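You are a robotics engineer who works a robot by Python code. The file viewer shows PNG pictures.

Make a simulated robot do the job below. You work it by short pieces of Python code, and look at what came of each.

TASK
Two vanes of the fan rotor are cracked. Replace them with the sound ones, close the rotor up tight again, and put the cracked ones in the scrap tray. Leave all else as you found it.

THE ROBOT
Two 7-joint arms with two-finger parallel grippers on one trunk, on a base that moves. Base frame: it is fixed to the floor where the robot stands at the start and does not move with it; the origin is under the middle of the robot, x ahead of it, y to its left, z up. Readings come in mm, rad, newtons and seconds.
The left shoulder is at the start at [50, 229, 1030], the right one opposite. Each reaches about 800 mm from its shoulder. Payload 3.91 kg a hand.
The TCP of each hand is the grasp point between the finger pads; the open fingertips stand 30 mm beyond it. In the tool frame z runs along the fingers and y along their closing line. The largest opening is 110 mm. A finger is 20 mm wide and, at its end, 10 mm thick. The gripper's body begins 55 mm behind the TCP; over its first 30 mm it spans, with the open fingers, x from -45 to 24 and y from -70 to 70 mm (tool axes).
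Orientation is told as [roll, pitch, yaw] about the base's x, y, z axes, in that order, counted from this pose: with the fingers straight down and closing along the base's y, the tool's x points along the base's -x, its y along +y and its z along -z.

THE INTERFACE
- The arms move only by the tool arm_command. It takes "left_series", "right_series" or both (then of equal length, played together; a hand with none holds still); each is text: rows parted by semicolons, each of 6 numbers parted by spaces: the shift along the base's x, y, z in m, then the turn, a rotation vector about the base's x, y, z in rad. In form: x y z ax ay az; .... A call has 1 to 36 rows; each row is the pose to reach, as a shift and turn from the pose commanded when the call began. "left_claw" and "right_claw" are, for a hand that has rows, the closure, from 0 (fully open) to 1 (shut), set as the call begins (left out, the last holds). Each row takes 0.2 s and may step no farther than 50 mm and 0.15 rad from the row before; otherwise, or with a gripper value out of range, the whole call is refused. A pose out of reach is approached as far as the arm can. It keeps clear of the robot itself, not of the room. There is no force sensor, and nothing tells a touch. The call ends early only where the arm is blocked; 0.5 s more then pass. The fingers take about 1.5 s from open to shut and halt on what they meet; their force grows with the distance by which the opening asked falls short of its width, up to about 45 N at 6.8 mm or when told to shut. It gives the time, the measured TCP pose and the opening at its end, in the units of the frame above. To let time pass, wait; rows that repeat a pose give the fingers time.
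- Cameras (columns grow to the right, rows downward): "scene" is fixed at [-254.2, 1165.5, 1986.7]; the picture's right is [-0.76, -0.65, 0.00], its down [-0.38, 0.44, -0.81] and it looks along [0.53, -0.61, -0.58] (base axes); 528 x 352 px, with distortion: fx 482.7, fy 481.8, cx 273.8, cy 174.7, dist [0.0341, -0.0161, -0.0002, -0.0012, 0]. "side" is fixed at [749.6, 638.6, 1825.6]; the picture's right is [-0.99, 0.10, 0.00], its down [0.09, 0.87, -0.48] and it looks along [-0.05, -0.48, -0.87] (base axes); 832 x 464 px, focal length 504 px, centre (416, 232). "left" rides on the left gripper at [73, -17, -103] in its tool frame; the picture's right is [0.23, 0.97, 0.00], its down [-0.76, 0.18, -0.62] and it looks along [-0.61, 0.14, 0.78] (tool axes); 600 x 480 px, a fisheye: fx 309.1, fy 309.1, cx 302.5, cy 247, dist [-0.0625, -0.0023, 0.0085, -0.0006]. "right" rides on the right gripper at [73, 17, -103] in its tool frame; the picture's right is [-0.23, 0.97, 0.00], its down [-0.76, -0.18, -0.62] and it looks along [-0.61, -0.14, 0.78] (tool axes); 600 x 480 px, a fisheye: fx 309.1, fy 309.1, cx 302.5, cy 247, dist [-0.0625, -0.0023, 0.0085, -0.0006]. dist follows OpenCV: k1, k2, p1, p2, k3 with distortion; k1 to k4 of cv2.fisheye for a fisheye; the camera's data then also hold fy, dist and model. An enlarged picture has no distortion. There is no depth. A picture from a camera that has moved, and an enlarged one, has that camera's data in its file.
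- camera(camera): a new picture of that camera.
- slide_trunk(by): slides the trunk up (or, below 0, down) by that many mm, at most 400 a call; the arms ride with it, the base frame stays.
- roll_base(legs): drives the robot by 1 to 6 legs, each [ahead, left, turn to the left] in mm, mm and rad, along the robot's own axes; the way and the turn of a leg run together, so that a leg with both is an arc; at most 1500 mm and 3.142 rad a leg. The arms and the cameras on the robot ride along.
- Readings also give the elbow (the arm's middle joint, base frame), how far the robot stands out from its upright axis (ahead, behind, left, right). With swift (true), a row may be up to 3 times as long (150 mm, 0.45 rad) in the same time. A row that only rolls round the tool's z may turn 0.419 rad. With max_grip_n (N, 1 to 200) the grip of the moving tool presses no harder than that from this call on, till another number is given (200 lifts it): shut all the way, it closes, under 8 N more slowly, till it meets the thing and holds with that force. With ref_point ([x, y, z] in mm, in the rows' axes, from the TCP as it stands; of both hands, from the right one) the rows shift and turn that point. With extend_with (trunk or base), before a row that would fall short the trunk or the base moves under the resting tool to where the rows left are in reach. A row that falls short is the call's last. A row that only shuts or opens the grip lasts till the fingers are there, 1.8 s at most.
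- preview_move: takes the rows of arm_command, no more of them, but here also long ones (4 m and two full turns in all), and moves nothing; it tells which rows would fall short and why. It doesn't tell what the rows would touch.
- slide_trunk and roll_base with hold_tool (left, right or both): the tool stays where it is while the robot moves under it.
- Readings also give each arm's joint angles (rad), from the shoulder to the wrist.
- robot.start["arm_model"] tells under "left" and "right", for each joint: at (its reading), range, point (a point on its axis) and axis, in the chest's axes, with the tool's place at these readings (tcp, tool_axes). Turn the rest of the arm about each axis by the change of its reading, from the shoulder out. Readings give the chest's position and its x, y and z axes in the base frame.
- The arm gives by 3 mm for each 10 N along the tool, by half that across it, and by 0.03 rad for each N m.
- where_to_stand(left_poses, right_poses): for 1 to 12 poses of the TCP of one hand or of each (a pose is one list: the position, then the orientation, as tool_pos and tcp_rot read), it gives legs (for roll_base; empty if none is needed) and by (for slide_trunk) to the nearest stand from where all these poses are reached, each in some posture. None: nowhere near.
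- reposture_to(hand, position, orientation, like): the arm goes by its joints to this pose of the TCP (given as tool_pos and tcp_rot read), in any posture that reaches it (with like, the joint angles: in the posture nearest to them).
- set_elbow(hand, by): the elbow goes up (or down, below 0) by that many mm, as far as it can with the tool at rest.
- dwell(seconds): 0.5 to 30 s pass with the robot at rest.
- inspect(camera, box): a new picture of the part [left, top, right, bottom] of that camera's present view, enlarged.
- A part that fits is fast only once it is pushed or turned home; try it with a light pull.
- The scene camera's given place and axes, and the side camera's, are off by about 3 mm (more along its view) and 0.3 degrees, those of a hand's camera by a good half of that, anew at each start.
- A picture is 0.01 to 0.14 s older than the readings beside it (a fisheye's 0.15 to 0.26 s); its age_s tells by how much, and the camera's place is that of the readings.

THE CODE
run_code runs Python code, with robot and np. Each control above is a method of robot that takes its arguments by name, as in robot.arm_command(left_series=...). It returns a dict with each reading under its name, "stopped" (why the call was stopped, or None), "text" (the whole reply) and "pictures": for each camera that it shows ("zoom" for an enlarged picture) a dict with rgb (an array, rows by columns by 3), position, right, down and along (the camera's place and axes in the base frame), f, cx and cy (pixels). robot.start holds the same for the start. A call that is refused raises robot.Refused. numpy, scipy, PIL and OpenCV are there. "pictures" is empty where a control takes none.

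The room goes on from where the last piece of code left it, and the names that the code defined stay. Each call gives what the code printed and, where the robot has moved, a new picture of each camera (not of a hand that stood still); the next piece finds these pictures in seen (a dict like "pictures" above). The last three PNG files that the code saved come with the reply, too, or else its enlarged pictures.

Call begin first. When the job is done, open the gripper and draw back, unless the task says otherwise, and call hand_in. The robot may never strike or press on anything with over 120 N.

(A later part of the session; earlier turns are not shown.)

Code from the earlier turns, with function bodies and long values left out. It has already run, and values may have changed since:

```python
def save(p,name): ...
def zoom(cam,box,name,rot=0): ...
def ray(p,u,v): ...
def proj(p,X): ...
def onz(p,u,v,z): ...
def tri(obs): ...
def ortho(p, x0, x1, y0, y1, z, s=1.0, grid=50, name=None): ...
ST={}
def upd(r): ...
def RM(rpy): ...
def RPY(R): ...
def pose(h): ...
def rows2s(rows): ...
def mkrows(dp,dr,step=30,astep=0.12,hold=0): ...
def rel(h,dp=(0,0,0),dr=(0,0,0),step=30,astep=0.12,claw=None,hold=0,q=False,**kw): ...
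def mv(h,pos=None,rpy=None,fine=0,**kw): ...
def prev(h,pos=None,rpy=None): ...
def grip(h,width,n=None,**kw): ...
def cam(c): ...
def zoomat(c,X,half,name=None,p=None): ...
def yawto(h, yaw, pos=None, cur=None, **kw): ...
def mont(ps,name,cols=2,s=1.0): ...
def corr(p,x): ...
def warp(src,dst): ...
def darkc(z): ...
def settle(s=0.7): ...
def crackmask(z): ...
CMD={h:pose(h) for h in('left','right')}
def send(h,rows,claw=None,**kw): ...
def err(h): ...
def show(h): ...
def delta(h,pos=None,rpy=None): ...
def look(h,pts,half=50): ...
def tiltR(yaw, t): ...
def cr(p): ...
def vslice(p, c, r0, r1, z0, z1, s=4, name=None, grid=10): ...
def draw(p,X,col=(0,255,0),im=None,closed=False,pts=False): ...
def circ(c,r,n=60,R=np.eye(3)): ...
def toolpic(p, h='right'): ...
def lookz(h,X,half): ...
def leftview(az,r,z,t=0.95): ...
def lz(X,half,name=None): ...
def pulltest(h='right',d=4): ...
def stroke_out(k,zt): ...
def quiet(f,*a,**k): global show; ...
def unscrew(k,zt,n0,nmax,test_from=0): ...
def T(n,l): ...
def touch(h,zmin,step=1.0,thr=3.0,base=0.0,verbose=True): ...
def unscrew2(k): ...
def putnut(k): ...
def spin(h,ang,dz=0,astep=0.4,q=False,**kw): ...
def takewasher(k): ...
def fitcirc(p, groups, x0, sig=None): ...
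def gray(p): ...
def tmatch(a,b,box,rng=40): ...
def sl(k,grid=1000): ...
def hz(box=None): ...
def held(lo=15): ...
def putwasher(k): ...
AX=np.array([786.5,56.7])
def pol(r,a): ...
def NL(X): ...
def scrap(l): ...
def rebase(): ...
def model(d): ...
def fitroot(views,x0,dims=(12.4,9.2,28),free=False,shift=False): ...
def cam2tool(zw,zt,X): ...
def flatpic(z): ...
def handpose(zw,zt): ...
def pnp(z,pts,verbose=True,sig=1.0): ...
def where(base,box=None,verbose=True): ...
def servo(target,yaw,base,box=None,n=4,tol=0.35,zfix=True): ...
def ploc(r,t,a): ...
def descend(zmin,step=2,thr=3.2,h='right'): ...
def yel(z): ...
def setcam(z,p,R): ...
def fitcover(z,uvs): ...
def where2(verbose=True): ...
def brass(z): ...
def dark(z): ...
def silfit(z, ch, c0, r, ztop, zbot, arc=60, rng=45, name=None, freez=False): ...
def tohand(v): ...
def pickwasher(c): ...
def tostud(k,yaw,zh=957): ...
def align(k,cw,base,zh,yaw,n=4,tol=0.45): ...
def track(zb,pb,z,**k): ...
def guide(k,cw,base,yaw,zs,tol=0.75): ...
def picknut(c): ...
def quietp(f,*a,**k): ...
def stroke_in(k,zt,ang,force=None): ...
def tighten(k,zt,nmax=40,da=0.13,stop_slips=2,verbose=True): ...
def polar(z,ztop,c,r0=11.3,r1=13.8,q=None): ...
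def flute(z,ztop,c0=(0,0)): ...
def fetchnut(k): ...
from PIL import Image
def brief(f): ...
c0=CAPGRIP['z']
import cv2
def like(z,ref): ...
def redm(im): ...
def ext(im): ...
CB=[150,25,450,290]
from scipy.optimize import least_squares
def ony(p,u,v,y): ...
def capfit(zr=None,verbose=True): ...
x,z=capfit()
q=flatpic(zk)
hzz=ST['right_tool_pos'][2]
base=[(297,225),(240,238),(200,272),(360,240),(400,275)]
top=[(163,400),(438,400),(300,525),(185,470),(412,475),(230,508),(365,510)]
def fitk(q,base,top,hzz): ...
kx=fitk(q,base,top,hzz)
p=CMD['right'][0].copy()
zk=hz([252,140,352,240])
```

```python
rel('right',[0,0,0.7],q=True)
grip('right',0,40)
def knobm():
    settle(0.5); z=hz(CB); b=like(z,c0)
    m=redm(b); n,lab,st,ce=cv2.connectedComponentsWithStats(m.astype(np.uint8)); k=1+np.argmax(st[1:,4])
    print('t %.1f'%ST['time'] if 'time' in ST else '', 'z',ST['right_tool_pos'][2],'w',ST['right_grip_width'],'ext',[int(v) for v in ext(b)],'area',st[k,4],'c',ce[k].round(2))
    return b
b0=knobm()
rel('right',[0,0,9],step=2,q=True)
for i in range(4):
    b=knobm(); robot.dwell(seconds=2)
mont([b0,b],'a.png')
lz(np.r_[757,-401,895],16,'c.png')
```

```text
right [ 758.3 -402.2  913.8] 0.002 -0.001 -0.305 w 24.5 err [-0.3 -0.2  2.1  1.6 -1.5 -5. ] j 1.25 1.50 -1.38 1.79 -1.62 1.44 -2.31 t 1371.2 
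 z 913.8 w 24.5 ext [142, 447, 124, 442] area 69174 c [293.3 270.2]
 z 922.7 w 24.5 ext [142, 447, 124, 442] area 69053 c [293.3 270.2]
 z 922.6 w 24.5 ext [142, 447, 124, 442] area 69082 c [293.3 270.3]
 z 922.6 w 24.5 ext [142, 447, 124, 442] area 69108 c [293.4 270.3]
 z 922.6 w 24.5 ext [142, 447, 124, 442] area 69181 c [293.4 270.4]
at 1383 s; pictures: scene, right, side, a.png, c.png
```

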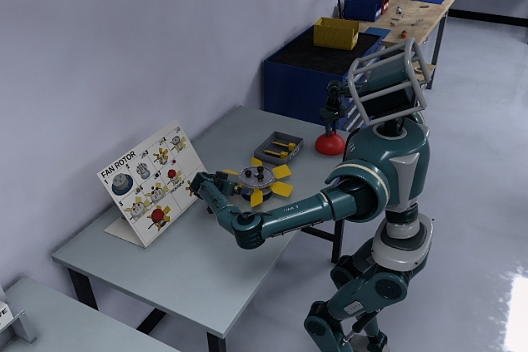

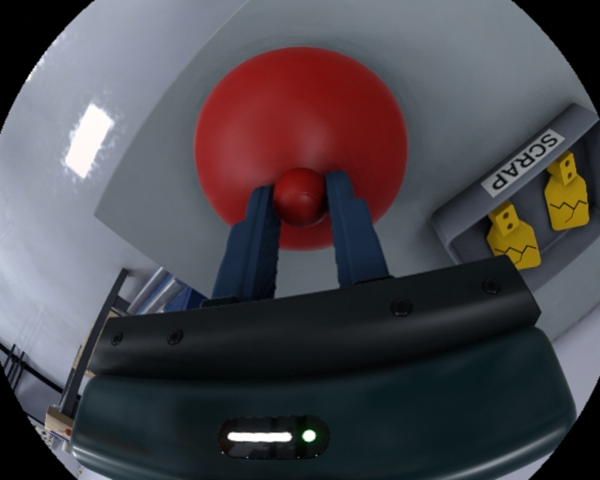

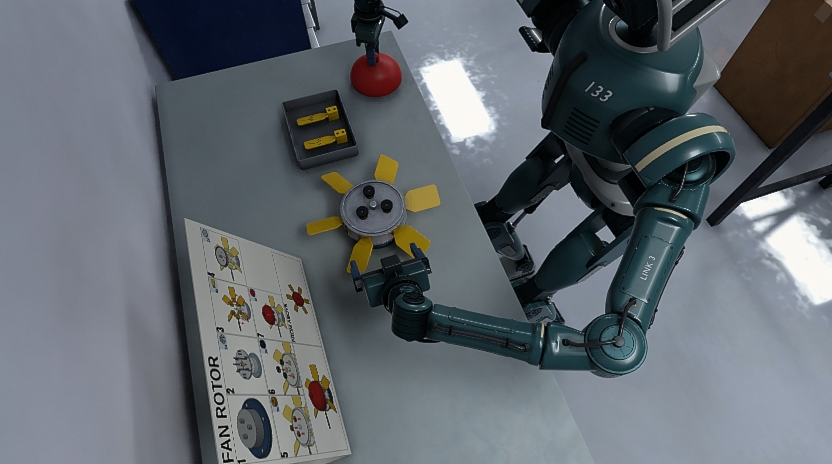

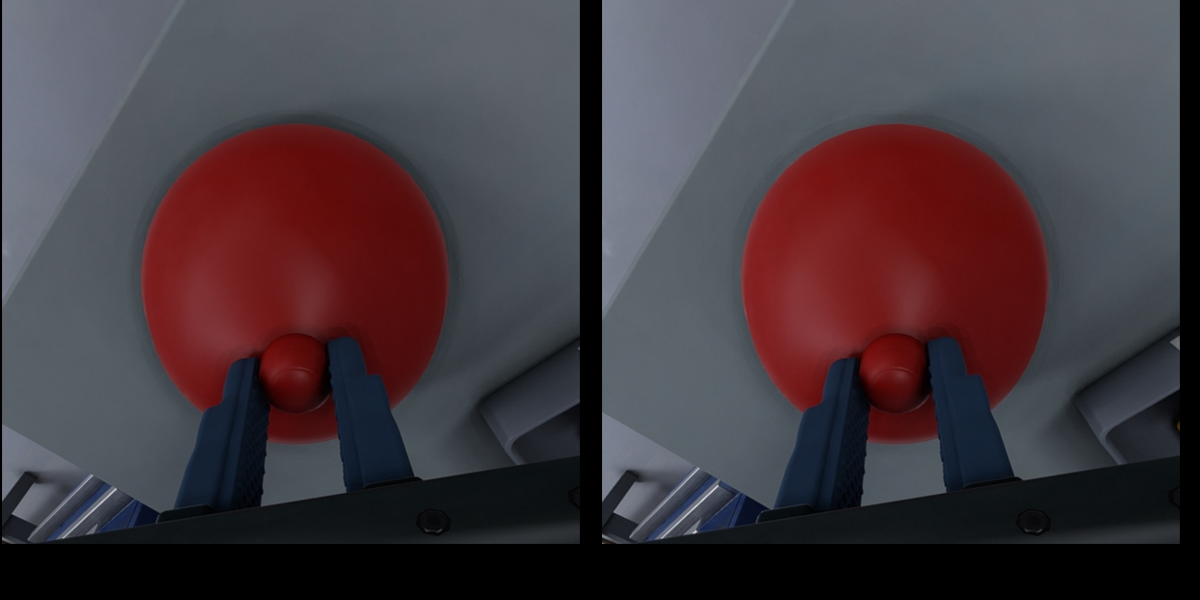

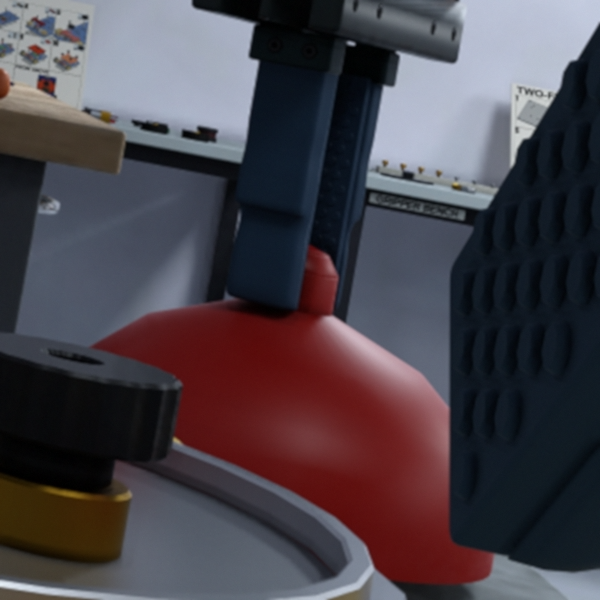

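```python
def chk():
    b=knobm(); e=ext(b)
    if abs(e[2]-124)>4 or abs(e[0]-142)>3 or abs(e[1]-447)>3: raise Exception('cap moved in hand')
    return b
p=CMD['right'][0].copy()
for zt in (945,975,1005,1030):
    mv('right',[p[0],p[1],zt],step=4,q=True); held(); chk()
for x,y in ((765,-290),(772,-175),(780,-60),(786.6,56.6)):
    mv('right',[x,y,1030],step=7,q=True); held(); b=chk()
show('right')
mont([b,c0['rgb']],'a.png')
lz(np.r_[AX[0],AX[1],912],85,'c.png')
```

```text
z 945.2 w 24.5 ext [142, 447, 124, 442] area 69092 c [293.5 270.6]
 z 975.4 w 24.5 ext [142, 447, 124, 442] area 68973 c [293.6 270.6]
 z 1006.6 w 24.5 ext [142, 447, 124, 443] area 68924 c [293.6 270.6]
 z 1030.7 w 24.5 ext [143, 448, 124, 443] area 68810 c [293.6 270.5]
 z 1030.5 w 24.5 ext [142, 448, 124, 442] area 69035 c [293.9 270.7]
 z 1031.9 w 24.5 ext [142, 448, 124, 442] area 69032 c [293.9 270.5]
 z 1031.2 w 24.5 ext [142, 448, 124, 442] area 69187 c [294.1 270.5]
 z 1032.9 w 24.5 ext [142, 448, 124, 441] area 69162 c [293.9 270.5]
right [ 784.4   55.1 1032.9] 0.002 -0.001 -0.305 w 24.5 err [-2.2 -1.5  2.9  1.6 -1.5 -5. ] j 1.54 0.22 -1.29 1.31 -1.67 1.82 -1.53 t 1409.5
at 1409 s; pictures: scene, right, side, a.png, c.png
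```

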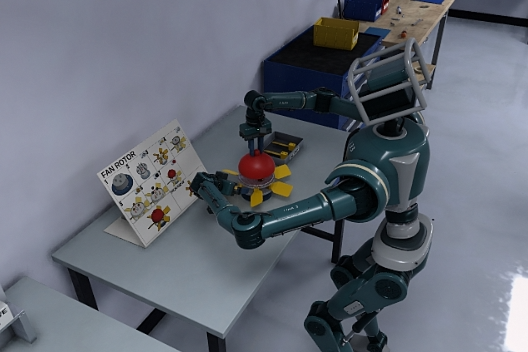

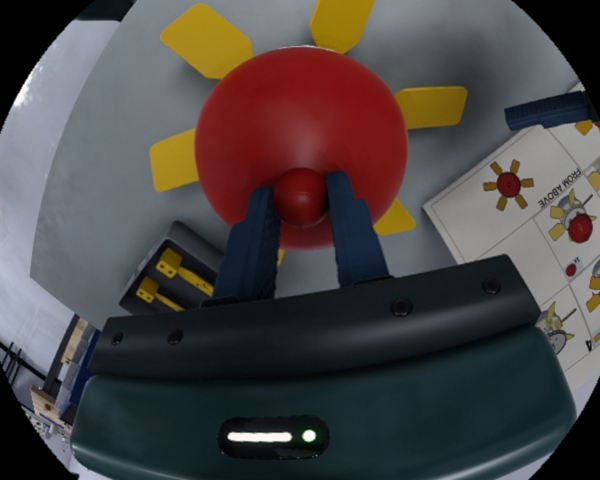

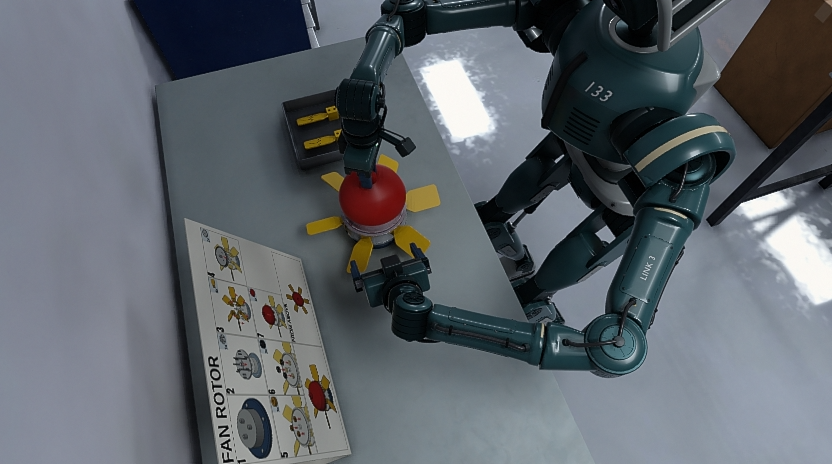

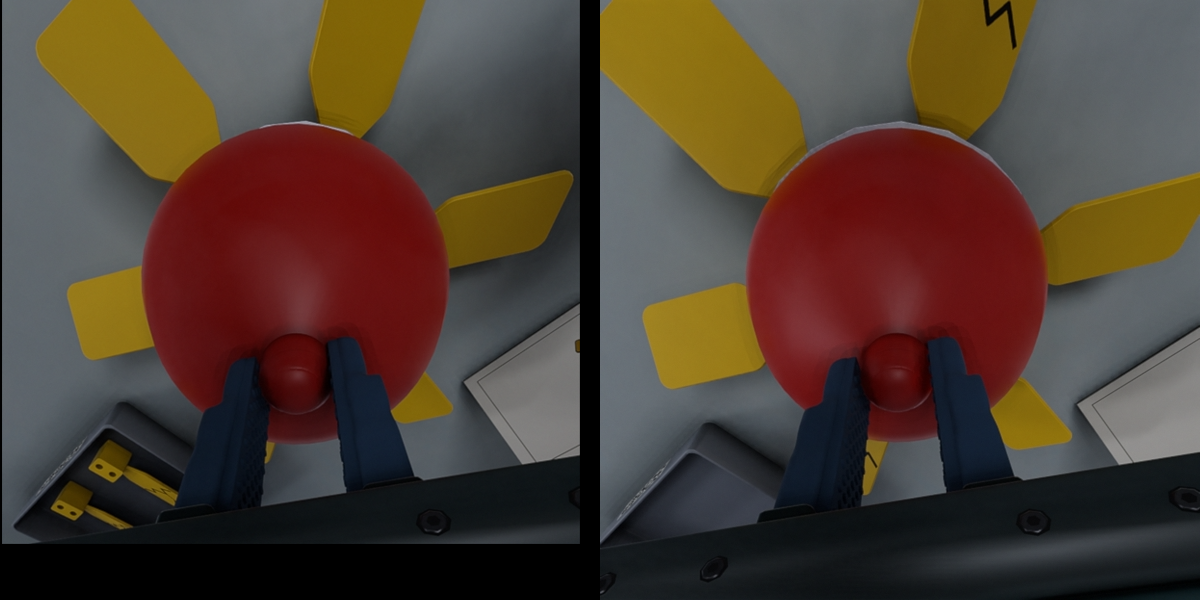

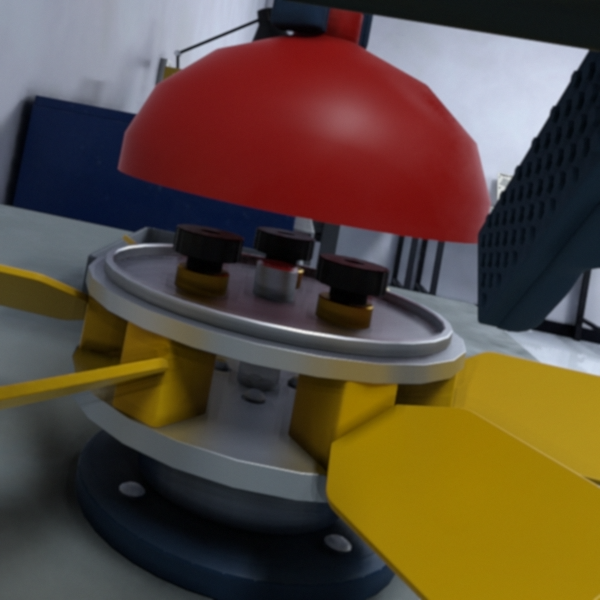

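```python
mv('right',[787.2,57.4,1002],step=3)
b=chk()
zl=lz(np.r_[AX[0],AX[1],905],75,'c.png')
mont([b,c0['rgb']],'a.png')
zsd=robot.inspect(camera='side',box=[325,170,425,250])['pictures']['zoom']; Image.fromarray(zsd['rgb']).save('b.png')
```

```text
right [ 784.    58.4 1002.2] 0.002 -0.001 -0.305 w 24.5 err [-3.2  1.   0.2  1.6 -1.5 -5. ] j 1.49 0.22 -1.32 1.32 -1.70 1.77 -1.53 t 1411.9 
 z 1002.2 w 24.5 ext [142, 448, 124, 441] area 69653 c [293.9 271. ]
at 1412 s; pictures: scene, right, side, c.png, a.png, b.png
```

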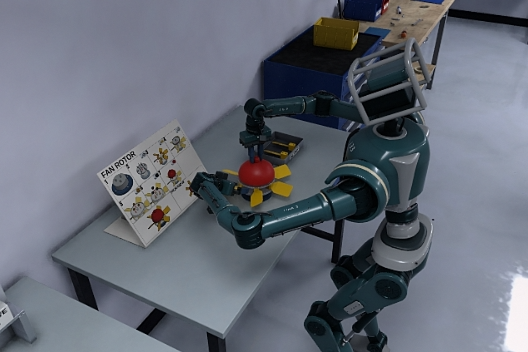

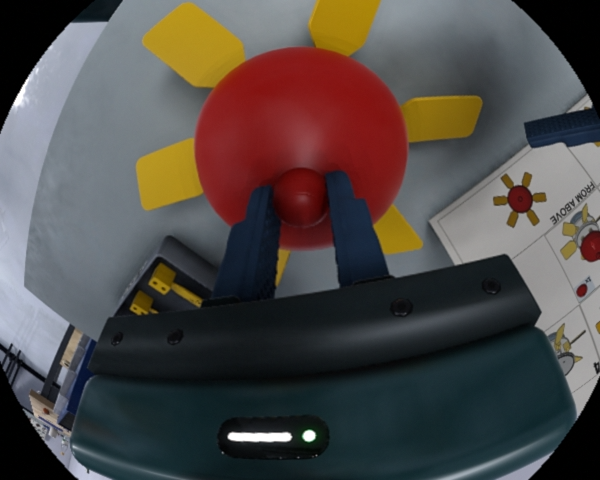

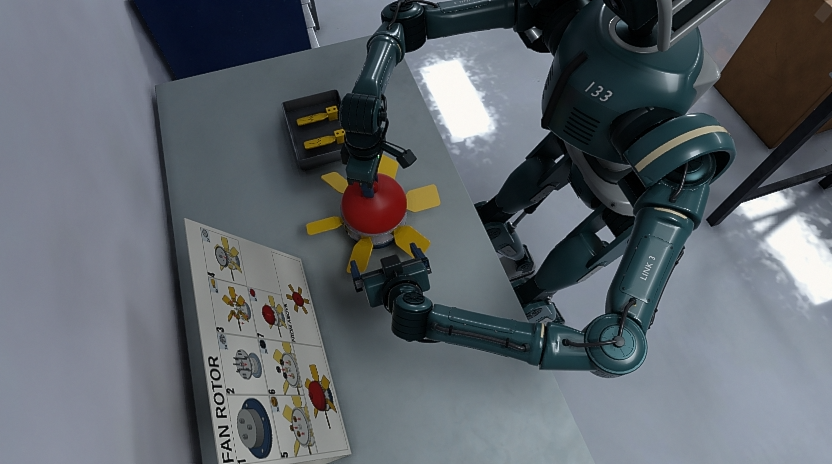

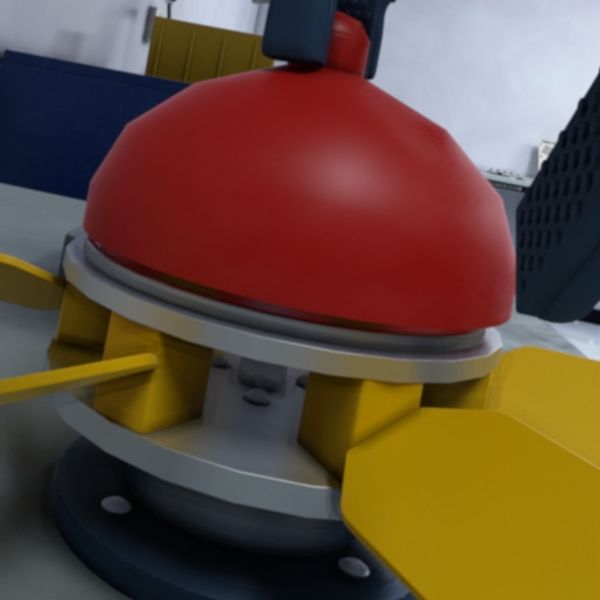

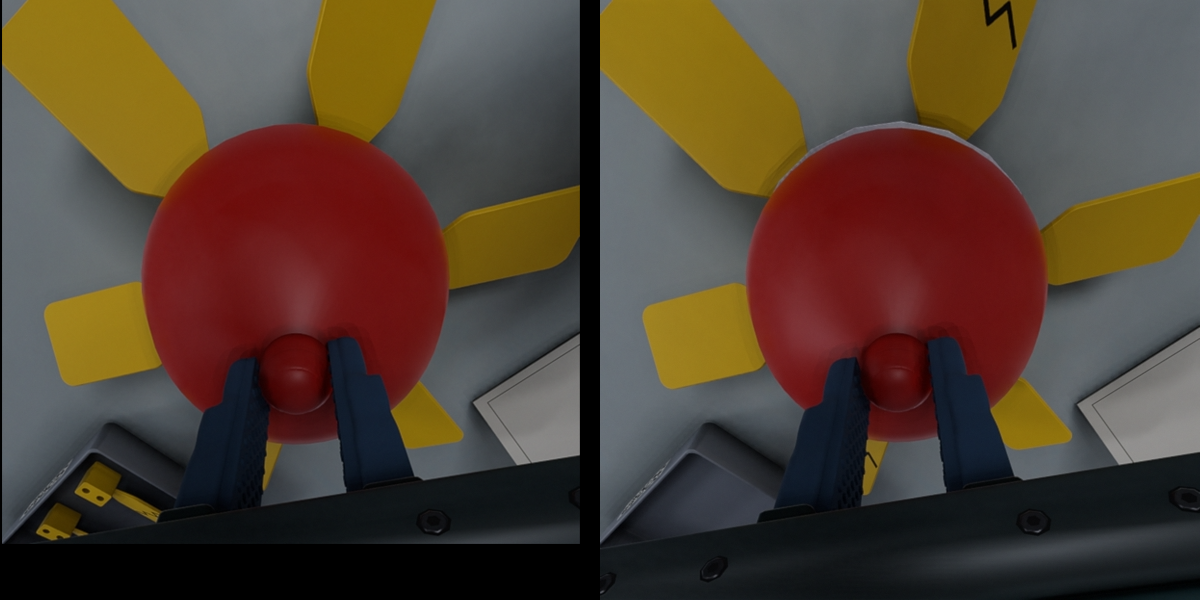

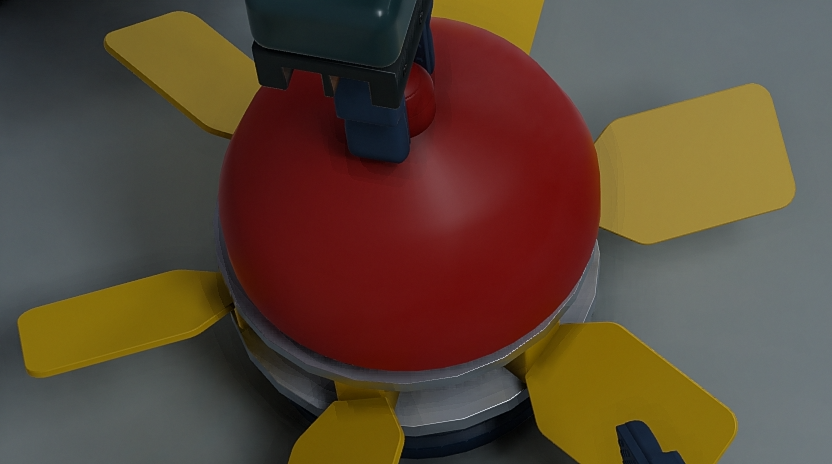

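```python
rel('right',[2.2,-0.4,0],step=1)
mv('right',[CMD['right'][0][0],CMD['right'][0][1],999.5],step=1.5)
b=chk()
zl=lz(np.r_[AX[0],AX[1],905],75,'c.png')
mont([b,c0['rgb']],'a.png')
zsd=robot.inspect(camera='side',box=[325,170,425,250])['pictures']['zoom']; Image.fromarray(zsd['rgb']).save('b.png')
```

```text
right [ 787.6   58.3 1001.9] 0.002 0.000 -0.305 w 24.5 err [-1.8  1.3 -0.1  1.9 -0.6 -5. ] j 1.49 0.22 -1.32 1.31 -1.71 1.77 -1.54 t 1413.0 
right [ 788.6   57.4 1000.3] 0.002 0.000 -0.305 w 24.5 err [-0.8  0.4  0.8  1.9 -0.6 -5. ] j 1.49 0.23 -1.32 1.31 -1.71 1.77 -1.54 t 1413.7 
 z 1000.2 w 24.5 ext [142, 448, 124, 441] area 69650 c [293.9 271.3]
at 1414 s; pictures: scene, right, side, c.png, a.png, b.png
```

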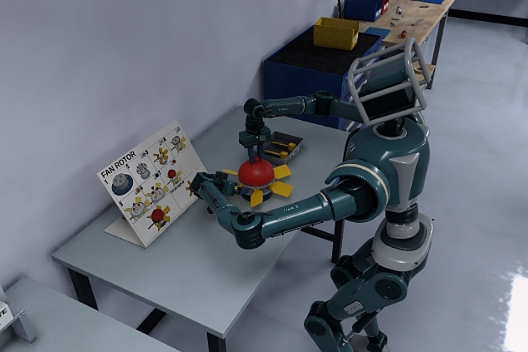

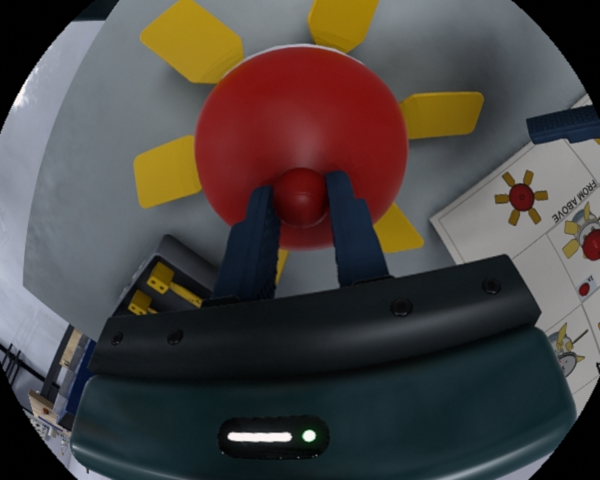

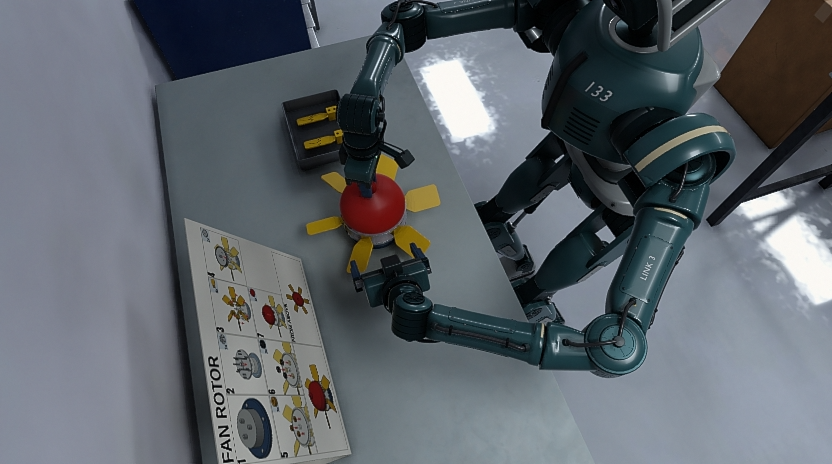

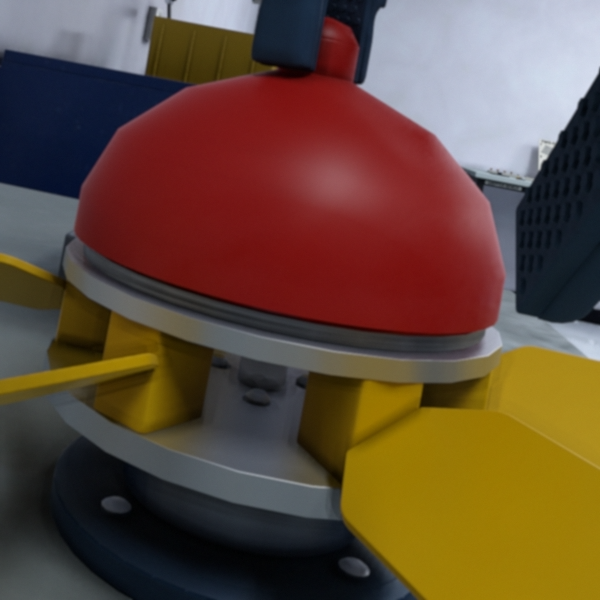

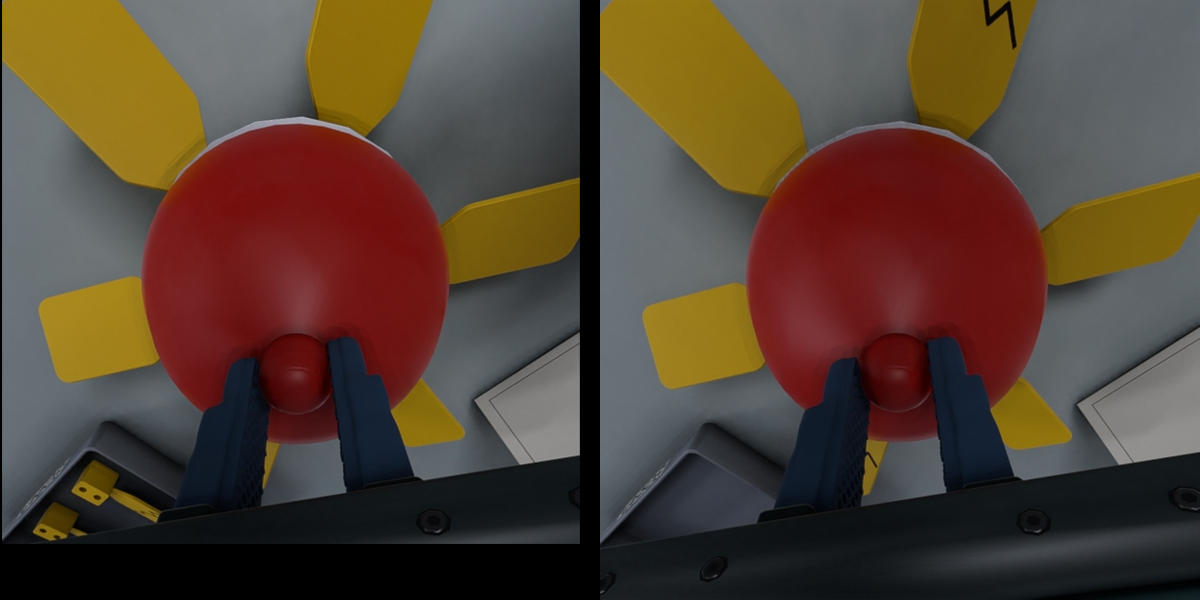

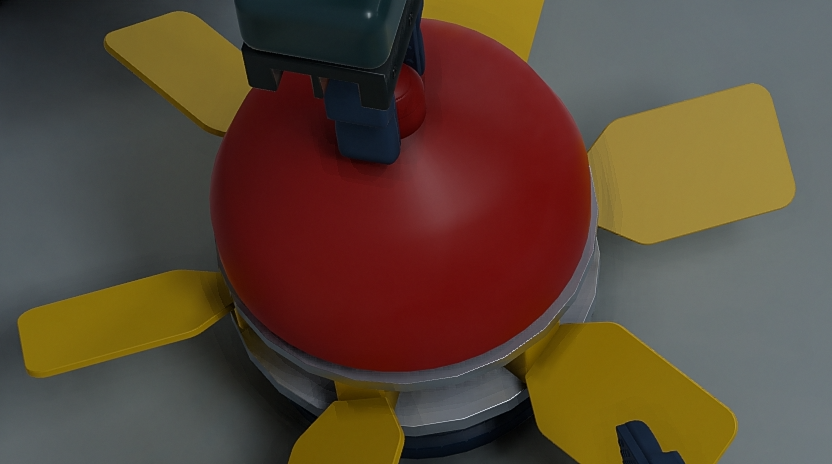

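```python
rel('right',[-1.0,0,0],q=True)
r=descend(989,1,2.8)
b=knobm()
zl=lz(np.r_[AX[0],AX[1],905],75,'c.png')
mont([b,c0['rgb']],'a.png'); print(CMD['right'][0])
```

```text
998.5:0.7 997.5:1.5 996.5:2.4 995.5:3.4
right [786.5  58.1 998.9] 0.000 -0.003 -0.309 w 24.5 err [-1.9  1.1  3.4 -0.9 -2.9 -9. ] j 1.49 0.22 -1.33 1.31 -1.71 1.77 -1.53 t 1416.3 
 z 998.8 w 24.5 ext [142, 448, 125, 441] area 69595 c [293.9 271.2]
[788.4  57.  995.5]
at 1417 s; pictures: scene, side, c.png, a.png
```

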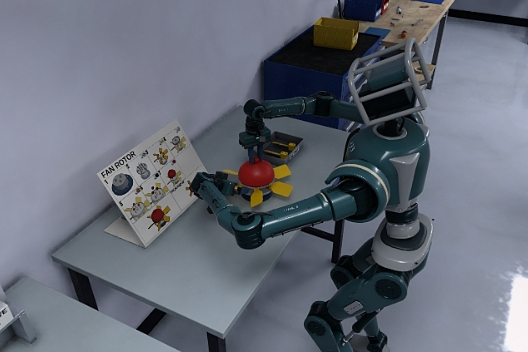

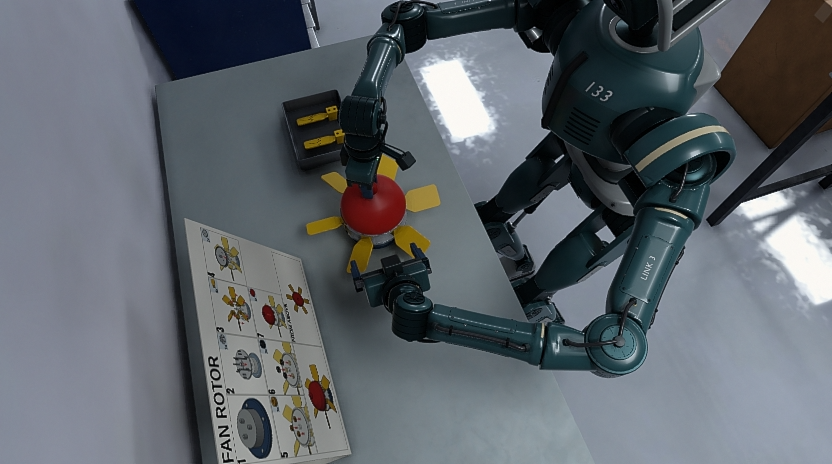

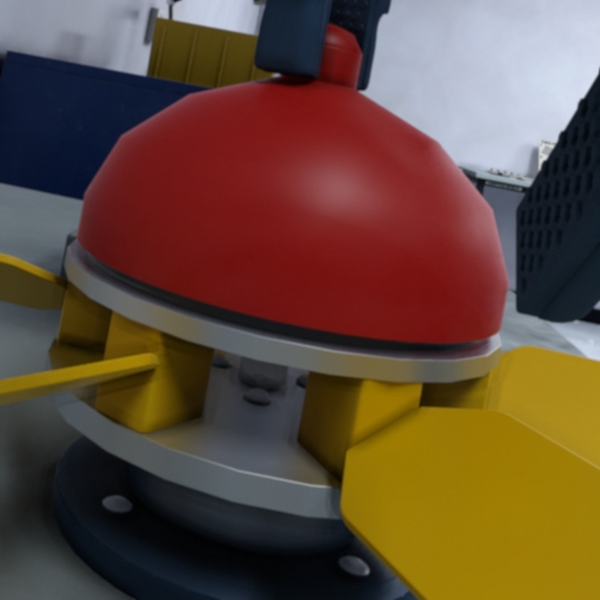

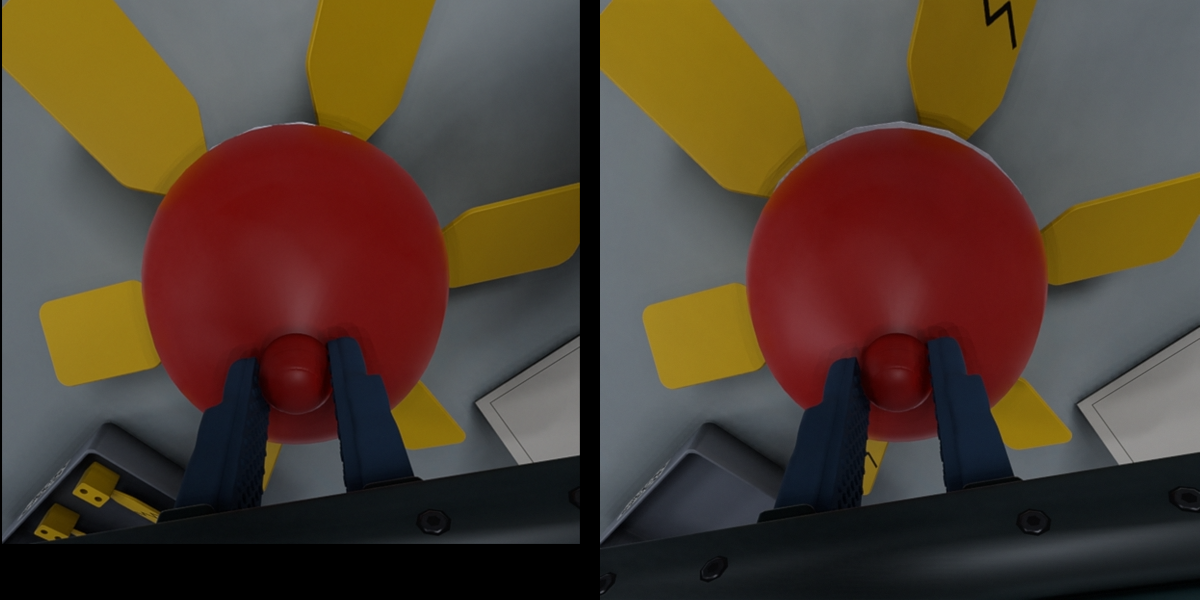

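```python
def crescent(b):
    # width and direction of the cover's visible edge beyond the cap's near rim
    f=b.astype(float); grey=(f[...,2]>0.9*f[...,0])&(f.sum(2)>0)
    out=[]
    for ang in (-50,-35,-20,0,20,35):
        a=np.radians(ang); rs=np.arange(120,185,0.25)
        u=296+rs*np.sin(a); v=283-rs*np.cos(a)
        from scipy.ndimage import map_coordinates as mc
        red=mc(f[...,0]-f[...,2]-np.maximum(0,2*(f[...,1]-f[...,2])),[v,u],order=1)
        i=np.nonzero(red>25)[0].max(); out.append(round(float(rs[i]),1))
    return out
rel('right',[0,0,4.5],step=1.5,q=True)
rel('right',[1.3,-0.6,0],step=1)
b=knobm()
def cropn(im): return cv2.resize(im[100:220,160:440],(840,360),interpolation=cv2.INTER_CUBIC)
Image.fromarray(np.vstack([cropn(b),cropn(c0['rgb'])])).save('a.png')
zl=lz(np.r_[AX[0],AX[1],905],75,'c.png')
```

```text
right [ 788.7   56.3 1001.3] 0.004 0.001 -0.303 w 24.5 err [-1.  -0.1  1.3  4.1 -0.2 -3. ] j 1.49 0.23 -1.32 1.31 -1.71 1.77 -1.54 t 1418.4 
 z 1001.4 w 24.5 ext [142, 448, 125, 442] area 69534 c [293.9 271.4]
at 1419 s; pictures: scene, side, a.png, c.png
```

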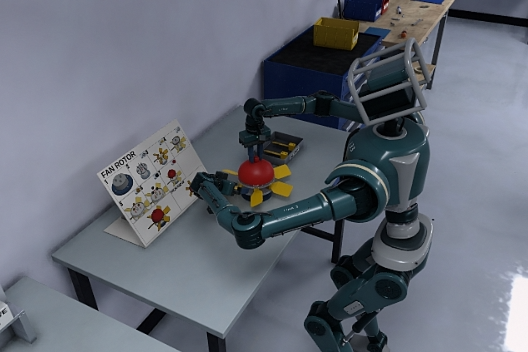

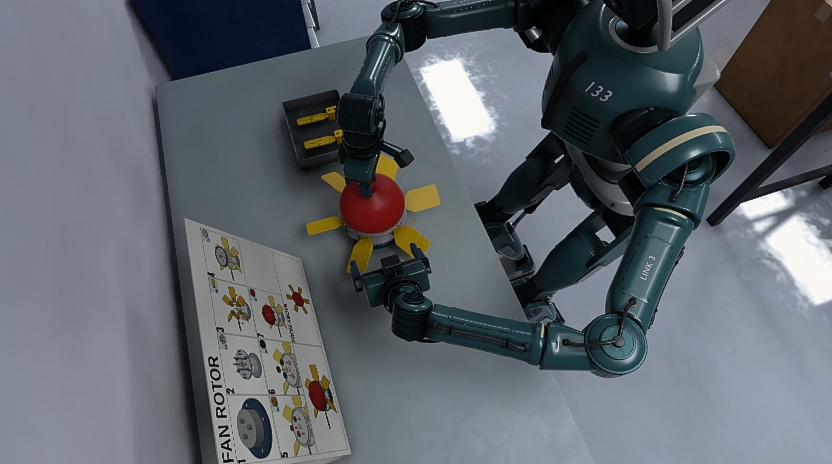

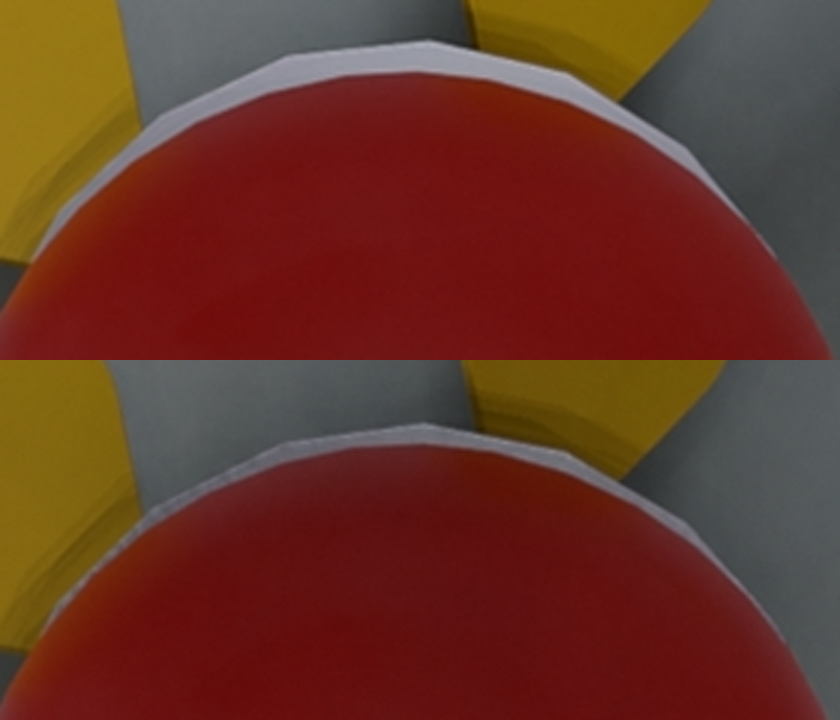

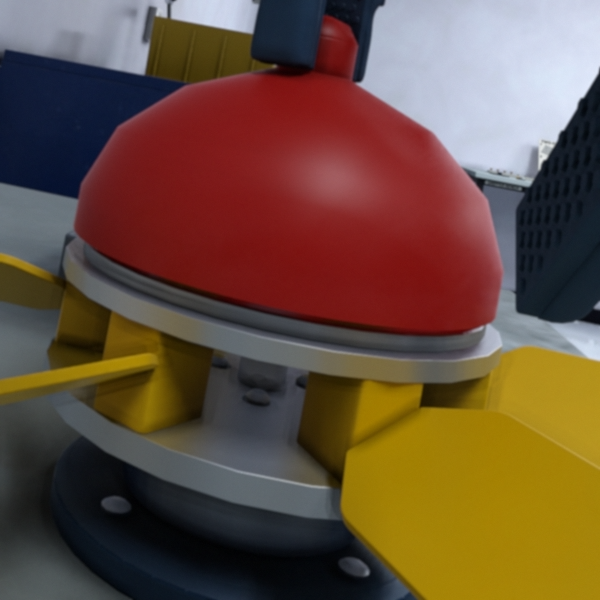

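```python
rel('right',[-0.1,1.2,-1],step=1)
b=knobm()
r=descend(989,1,2.8)
b2=knobm()
Image.fromarray(np.vstack([cropn(b),cropn(b2),cropn(c0['rgb'])])).save('a.png')
zl=lz(np.r_[AX[0],AX[1],905],75,'c.png'); print(CMD['right'][0])
```

```text
right [ 788.5   56.8 1001.2] 0.004 0.001 -0.305 w 24.5 err [-1.1 -0.8  2.2  4.1 -0.2 -5. ] j 1.49 0.23 -1.32 1.31 -1.71 1.77 -1.54 t 1419.4 
 z 1000.9 w 24.5 ext [142, 448, 125, 442] area 69472 c [293.9 271.3]
998.0:0.9 997.0:1.7 996.0:3.0
right [788.1  56.6 999. ] 0.004 0.001 -0.305 w 24.5 err [-1.5 -1.   3.   4.1 -0.2 -5. ] j 1.49 0.22 -1.32 1.31 -1.71 1.77 -1.54 t 1421.3 
 z 998.9 w 24.5 ext [142, 448, 124, 442] area 69598 c [293.9 271.4]
[789.6  57.6 996. ]
at 1422 s; pictures: scene, side, a.png, c.png
```

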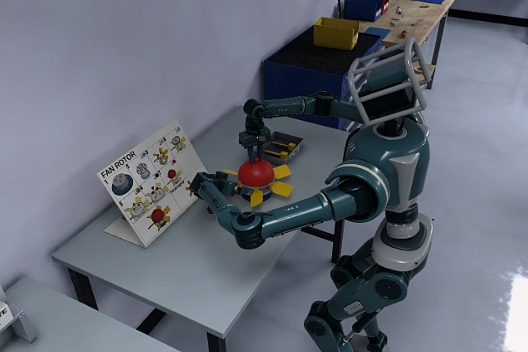

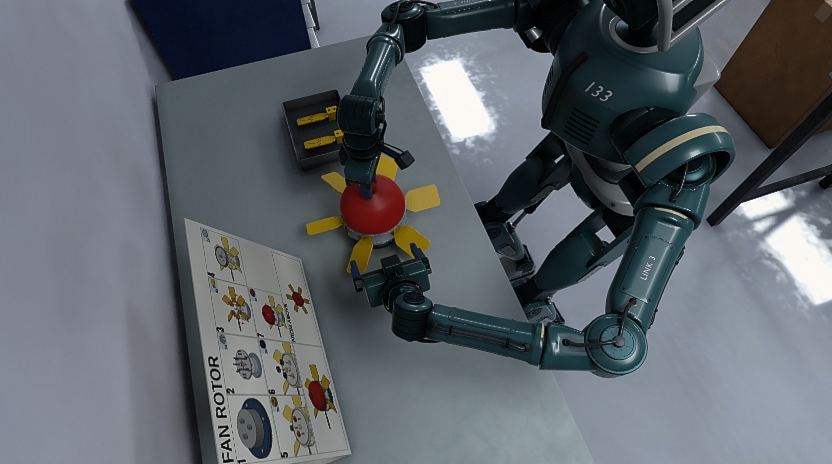

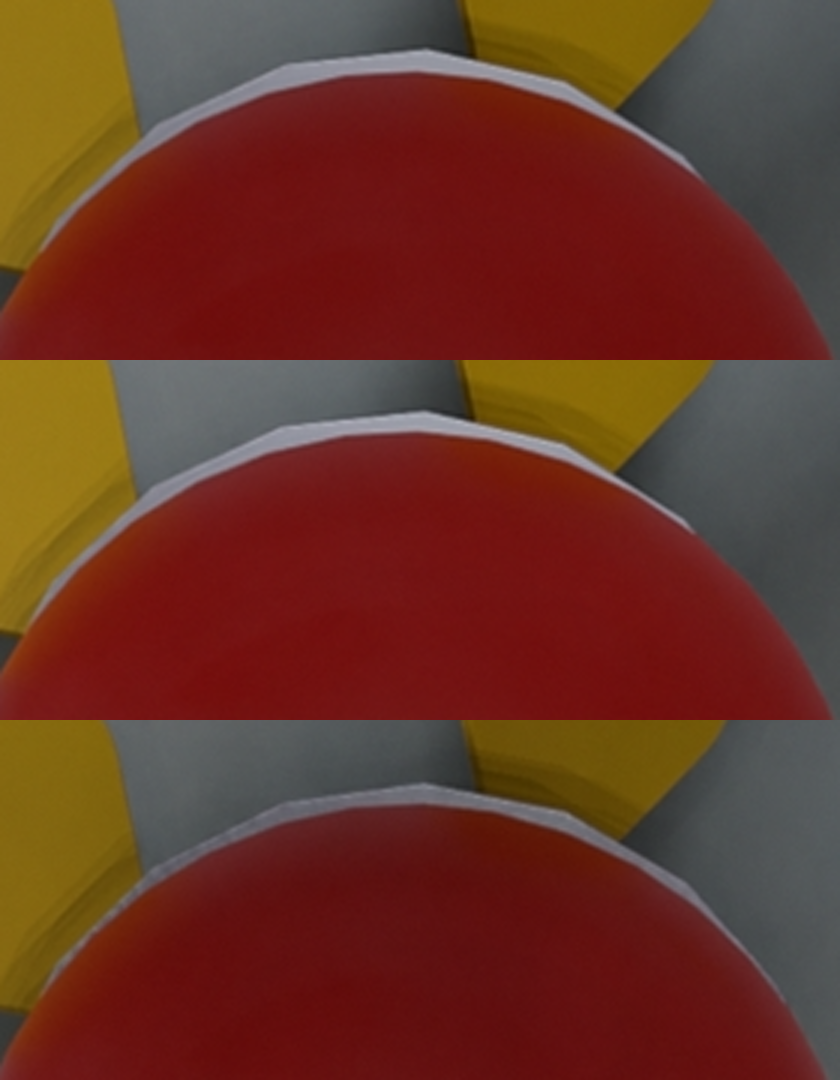

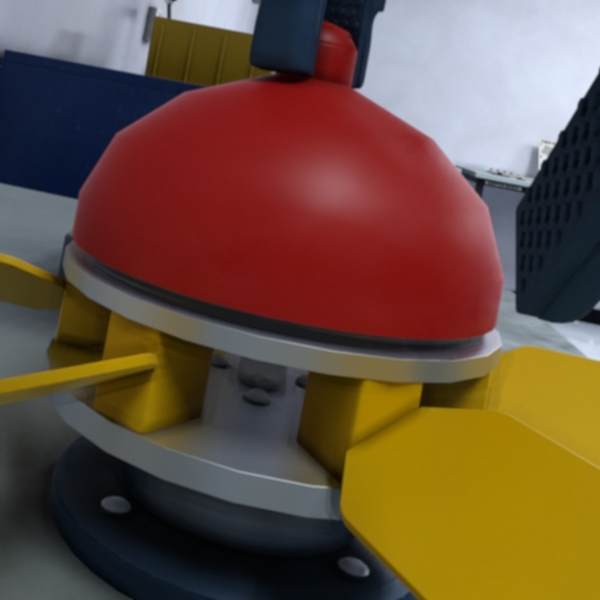

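```python
from scipy.ndimage import map_coordinates as mc, gaussian_filter as gf
def rimfit(z,hand_z,rim_rel,name=None,angs=np.arange(-48,49,2)):
    q=flatpic(z); f=gf(z['rgb'].astype(float),(0.7,0.7,0))
    red=(f[...,0]-f[...,1])/(f[...,0]+f[...,1]+5)
    v0=np.arctan2(q['position'][1],q['position'][0])
    P=[]
    rs=np.arange(66,80,0.05)
    for a in np.radians(np.arange(-62,63,1.0))+v0:
        X=np.stack([rs*np.cos(a),rs*np.sin(a),rs*0+rim_rel],1); U=proj(q,X)
        v=mc(red,[U[:,1],U[:,0]],order=1); g=-(v[4:]-v[:-4]); i=g.argmax()+2
        P.append(X[i,:2])
    P=np.array(P)
    s=least_squares(lambda x:np.hypot(*(P-x[:2]).T)-x[2],[0,0,72],loss='cauchy',f_scale=0.2)
    s2=least_squares(lambda x:np.hypot(*(P-x[:2]).T)-72.2,[0,0],loss='cauchy',f_scale=0.2)
    print('rim free',s.x.round(2).tolist(),'fixed r',s2.x.round(2).tolist(),'res',np.median(abs(s2.fun)).round(2))
    return q,s2.x
rel('right',[0,0,3.5],step=1.5,q=True); settle()
zq=hz([205,25,400,130]); Image.fromarray(zq['rgb']).save('a.png'); show('right')
q,cc=rimfit(zq,ST['right_tool_pos'][2],-93.4)
q0,cc0=rimfit(c0,997.6,-97.2)
Image.fromarray(like(c0,zq)).save('b.png')
```

```text
right [787.4  57.6 999.5] 0.004 0.000 -0.305 w 24.5 err [-2.2 -0.   0.   3.8 -1.2 -5. ] j 1.49 0.23 -1.32 1.31 -1.71 1.77 -1.54 t 1423.4 
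rim free [3.65, -1.72, 75.47] fixed r [0.26, -0.91] res 0.24
rim free [4.94, -1.52, 75.3] fixed r [1.71, -0.66] res 0.22
at 1423 s; pictures: scene, side, a.png, b.png
```

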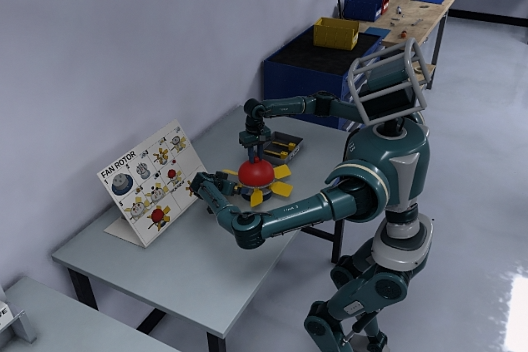

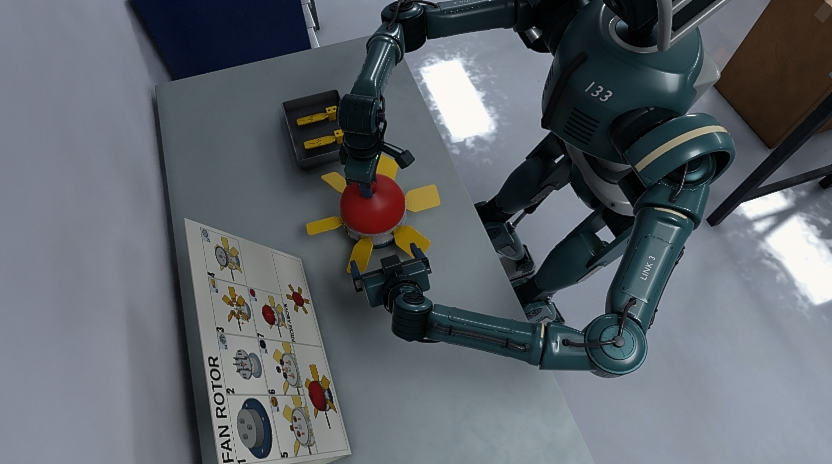

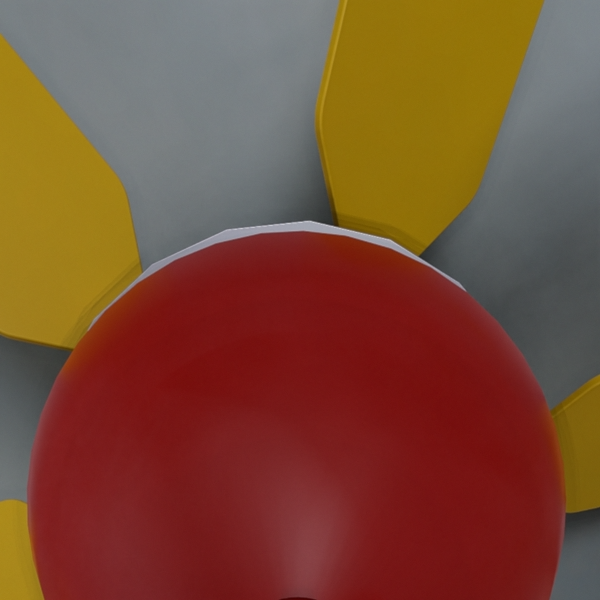

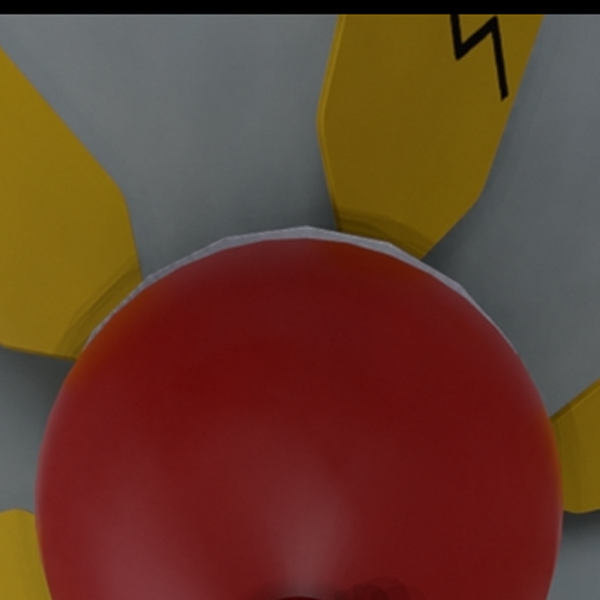

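```python
p=CMD['right'][0].copy(); print(p)
mv('right',[p[0],p[1],996.2],step=1)
done=False
for rad in (0.8,1.6,2.4):
    for a in np.radians(np.arange(0,360,45)):
        mv('right',[p[0]+rad*np.cos(a),p[1]+rad*np.sin(a),996.2],step=1.5,q=True)
        t=ST['right_tool_pos']; print('r%.1f a%d'%(rad,np.degrees(a)),t,end=' | ')
        if t[2]<997.4: done=True;break
    if done:break
print(done)
b2=knobm()
Image.fromarray(np.vstack([cropn(b2),cropn(c0['rgb'])])).save('a.png')
zl=lz(np.r_[AX[0],AX[1],905],75,'c.png'); print(CMD['right'][0])
```

```text
[789.6  57.6 999.5]
right [788.1  56.5 996.7] -0.001 0.003 -0.306 w 24.5 err [-1.5 -1.1  0.5 -0.1  3.2 -6. ] j 1.49 0.22 -1.33 1.31 -1.71 1.77 -1.54 t 1424.5 
r0.8 a0 [787.3, 56.7, 997.0] | True
 z 996.9 w 24.5 ext [142, 448, 125, 442] area 69534 c [293.8 271.3]
[790.4  57.6 996.2]
at 1425 s; pictures: scene, right, side, a.png, c.png
```

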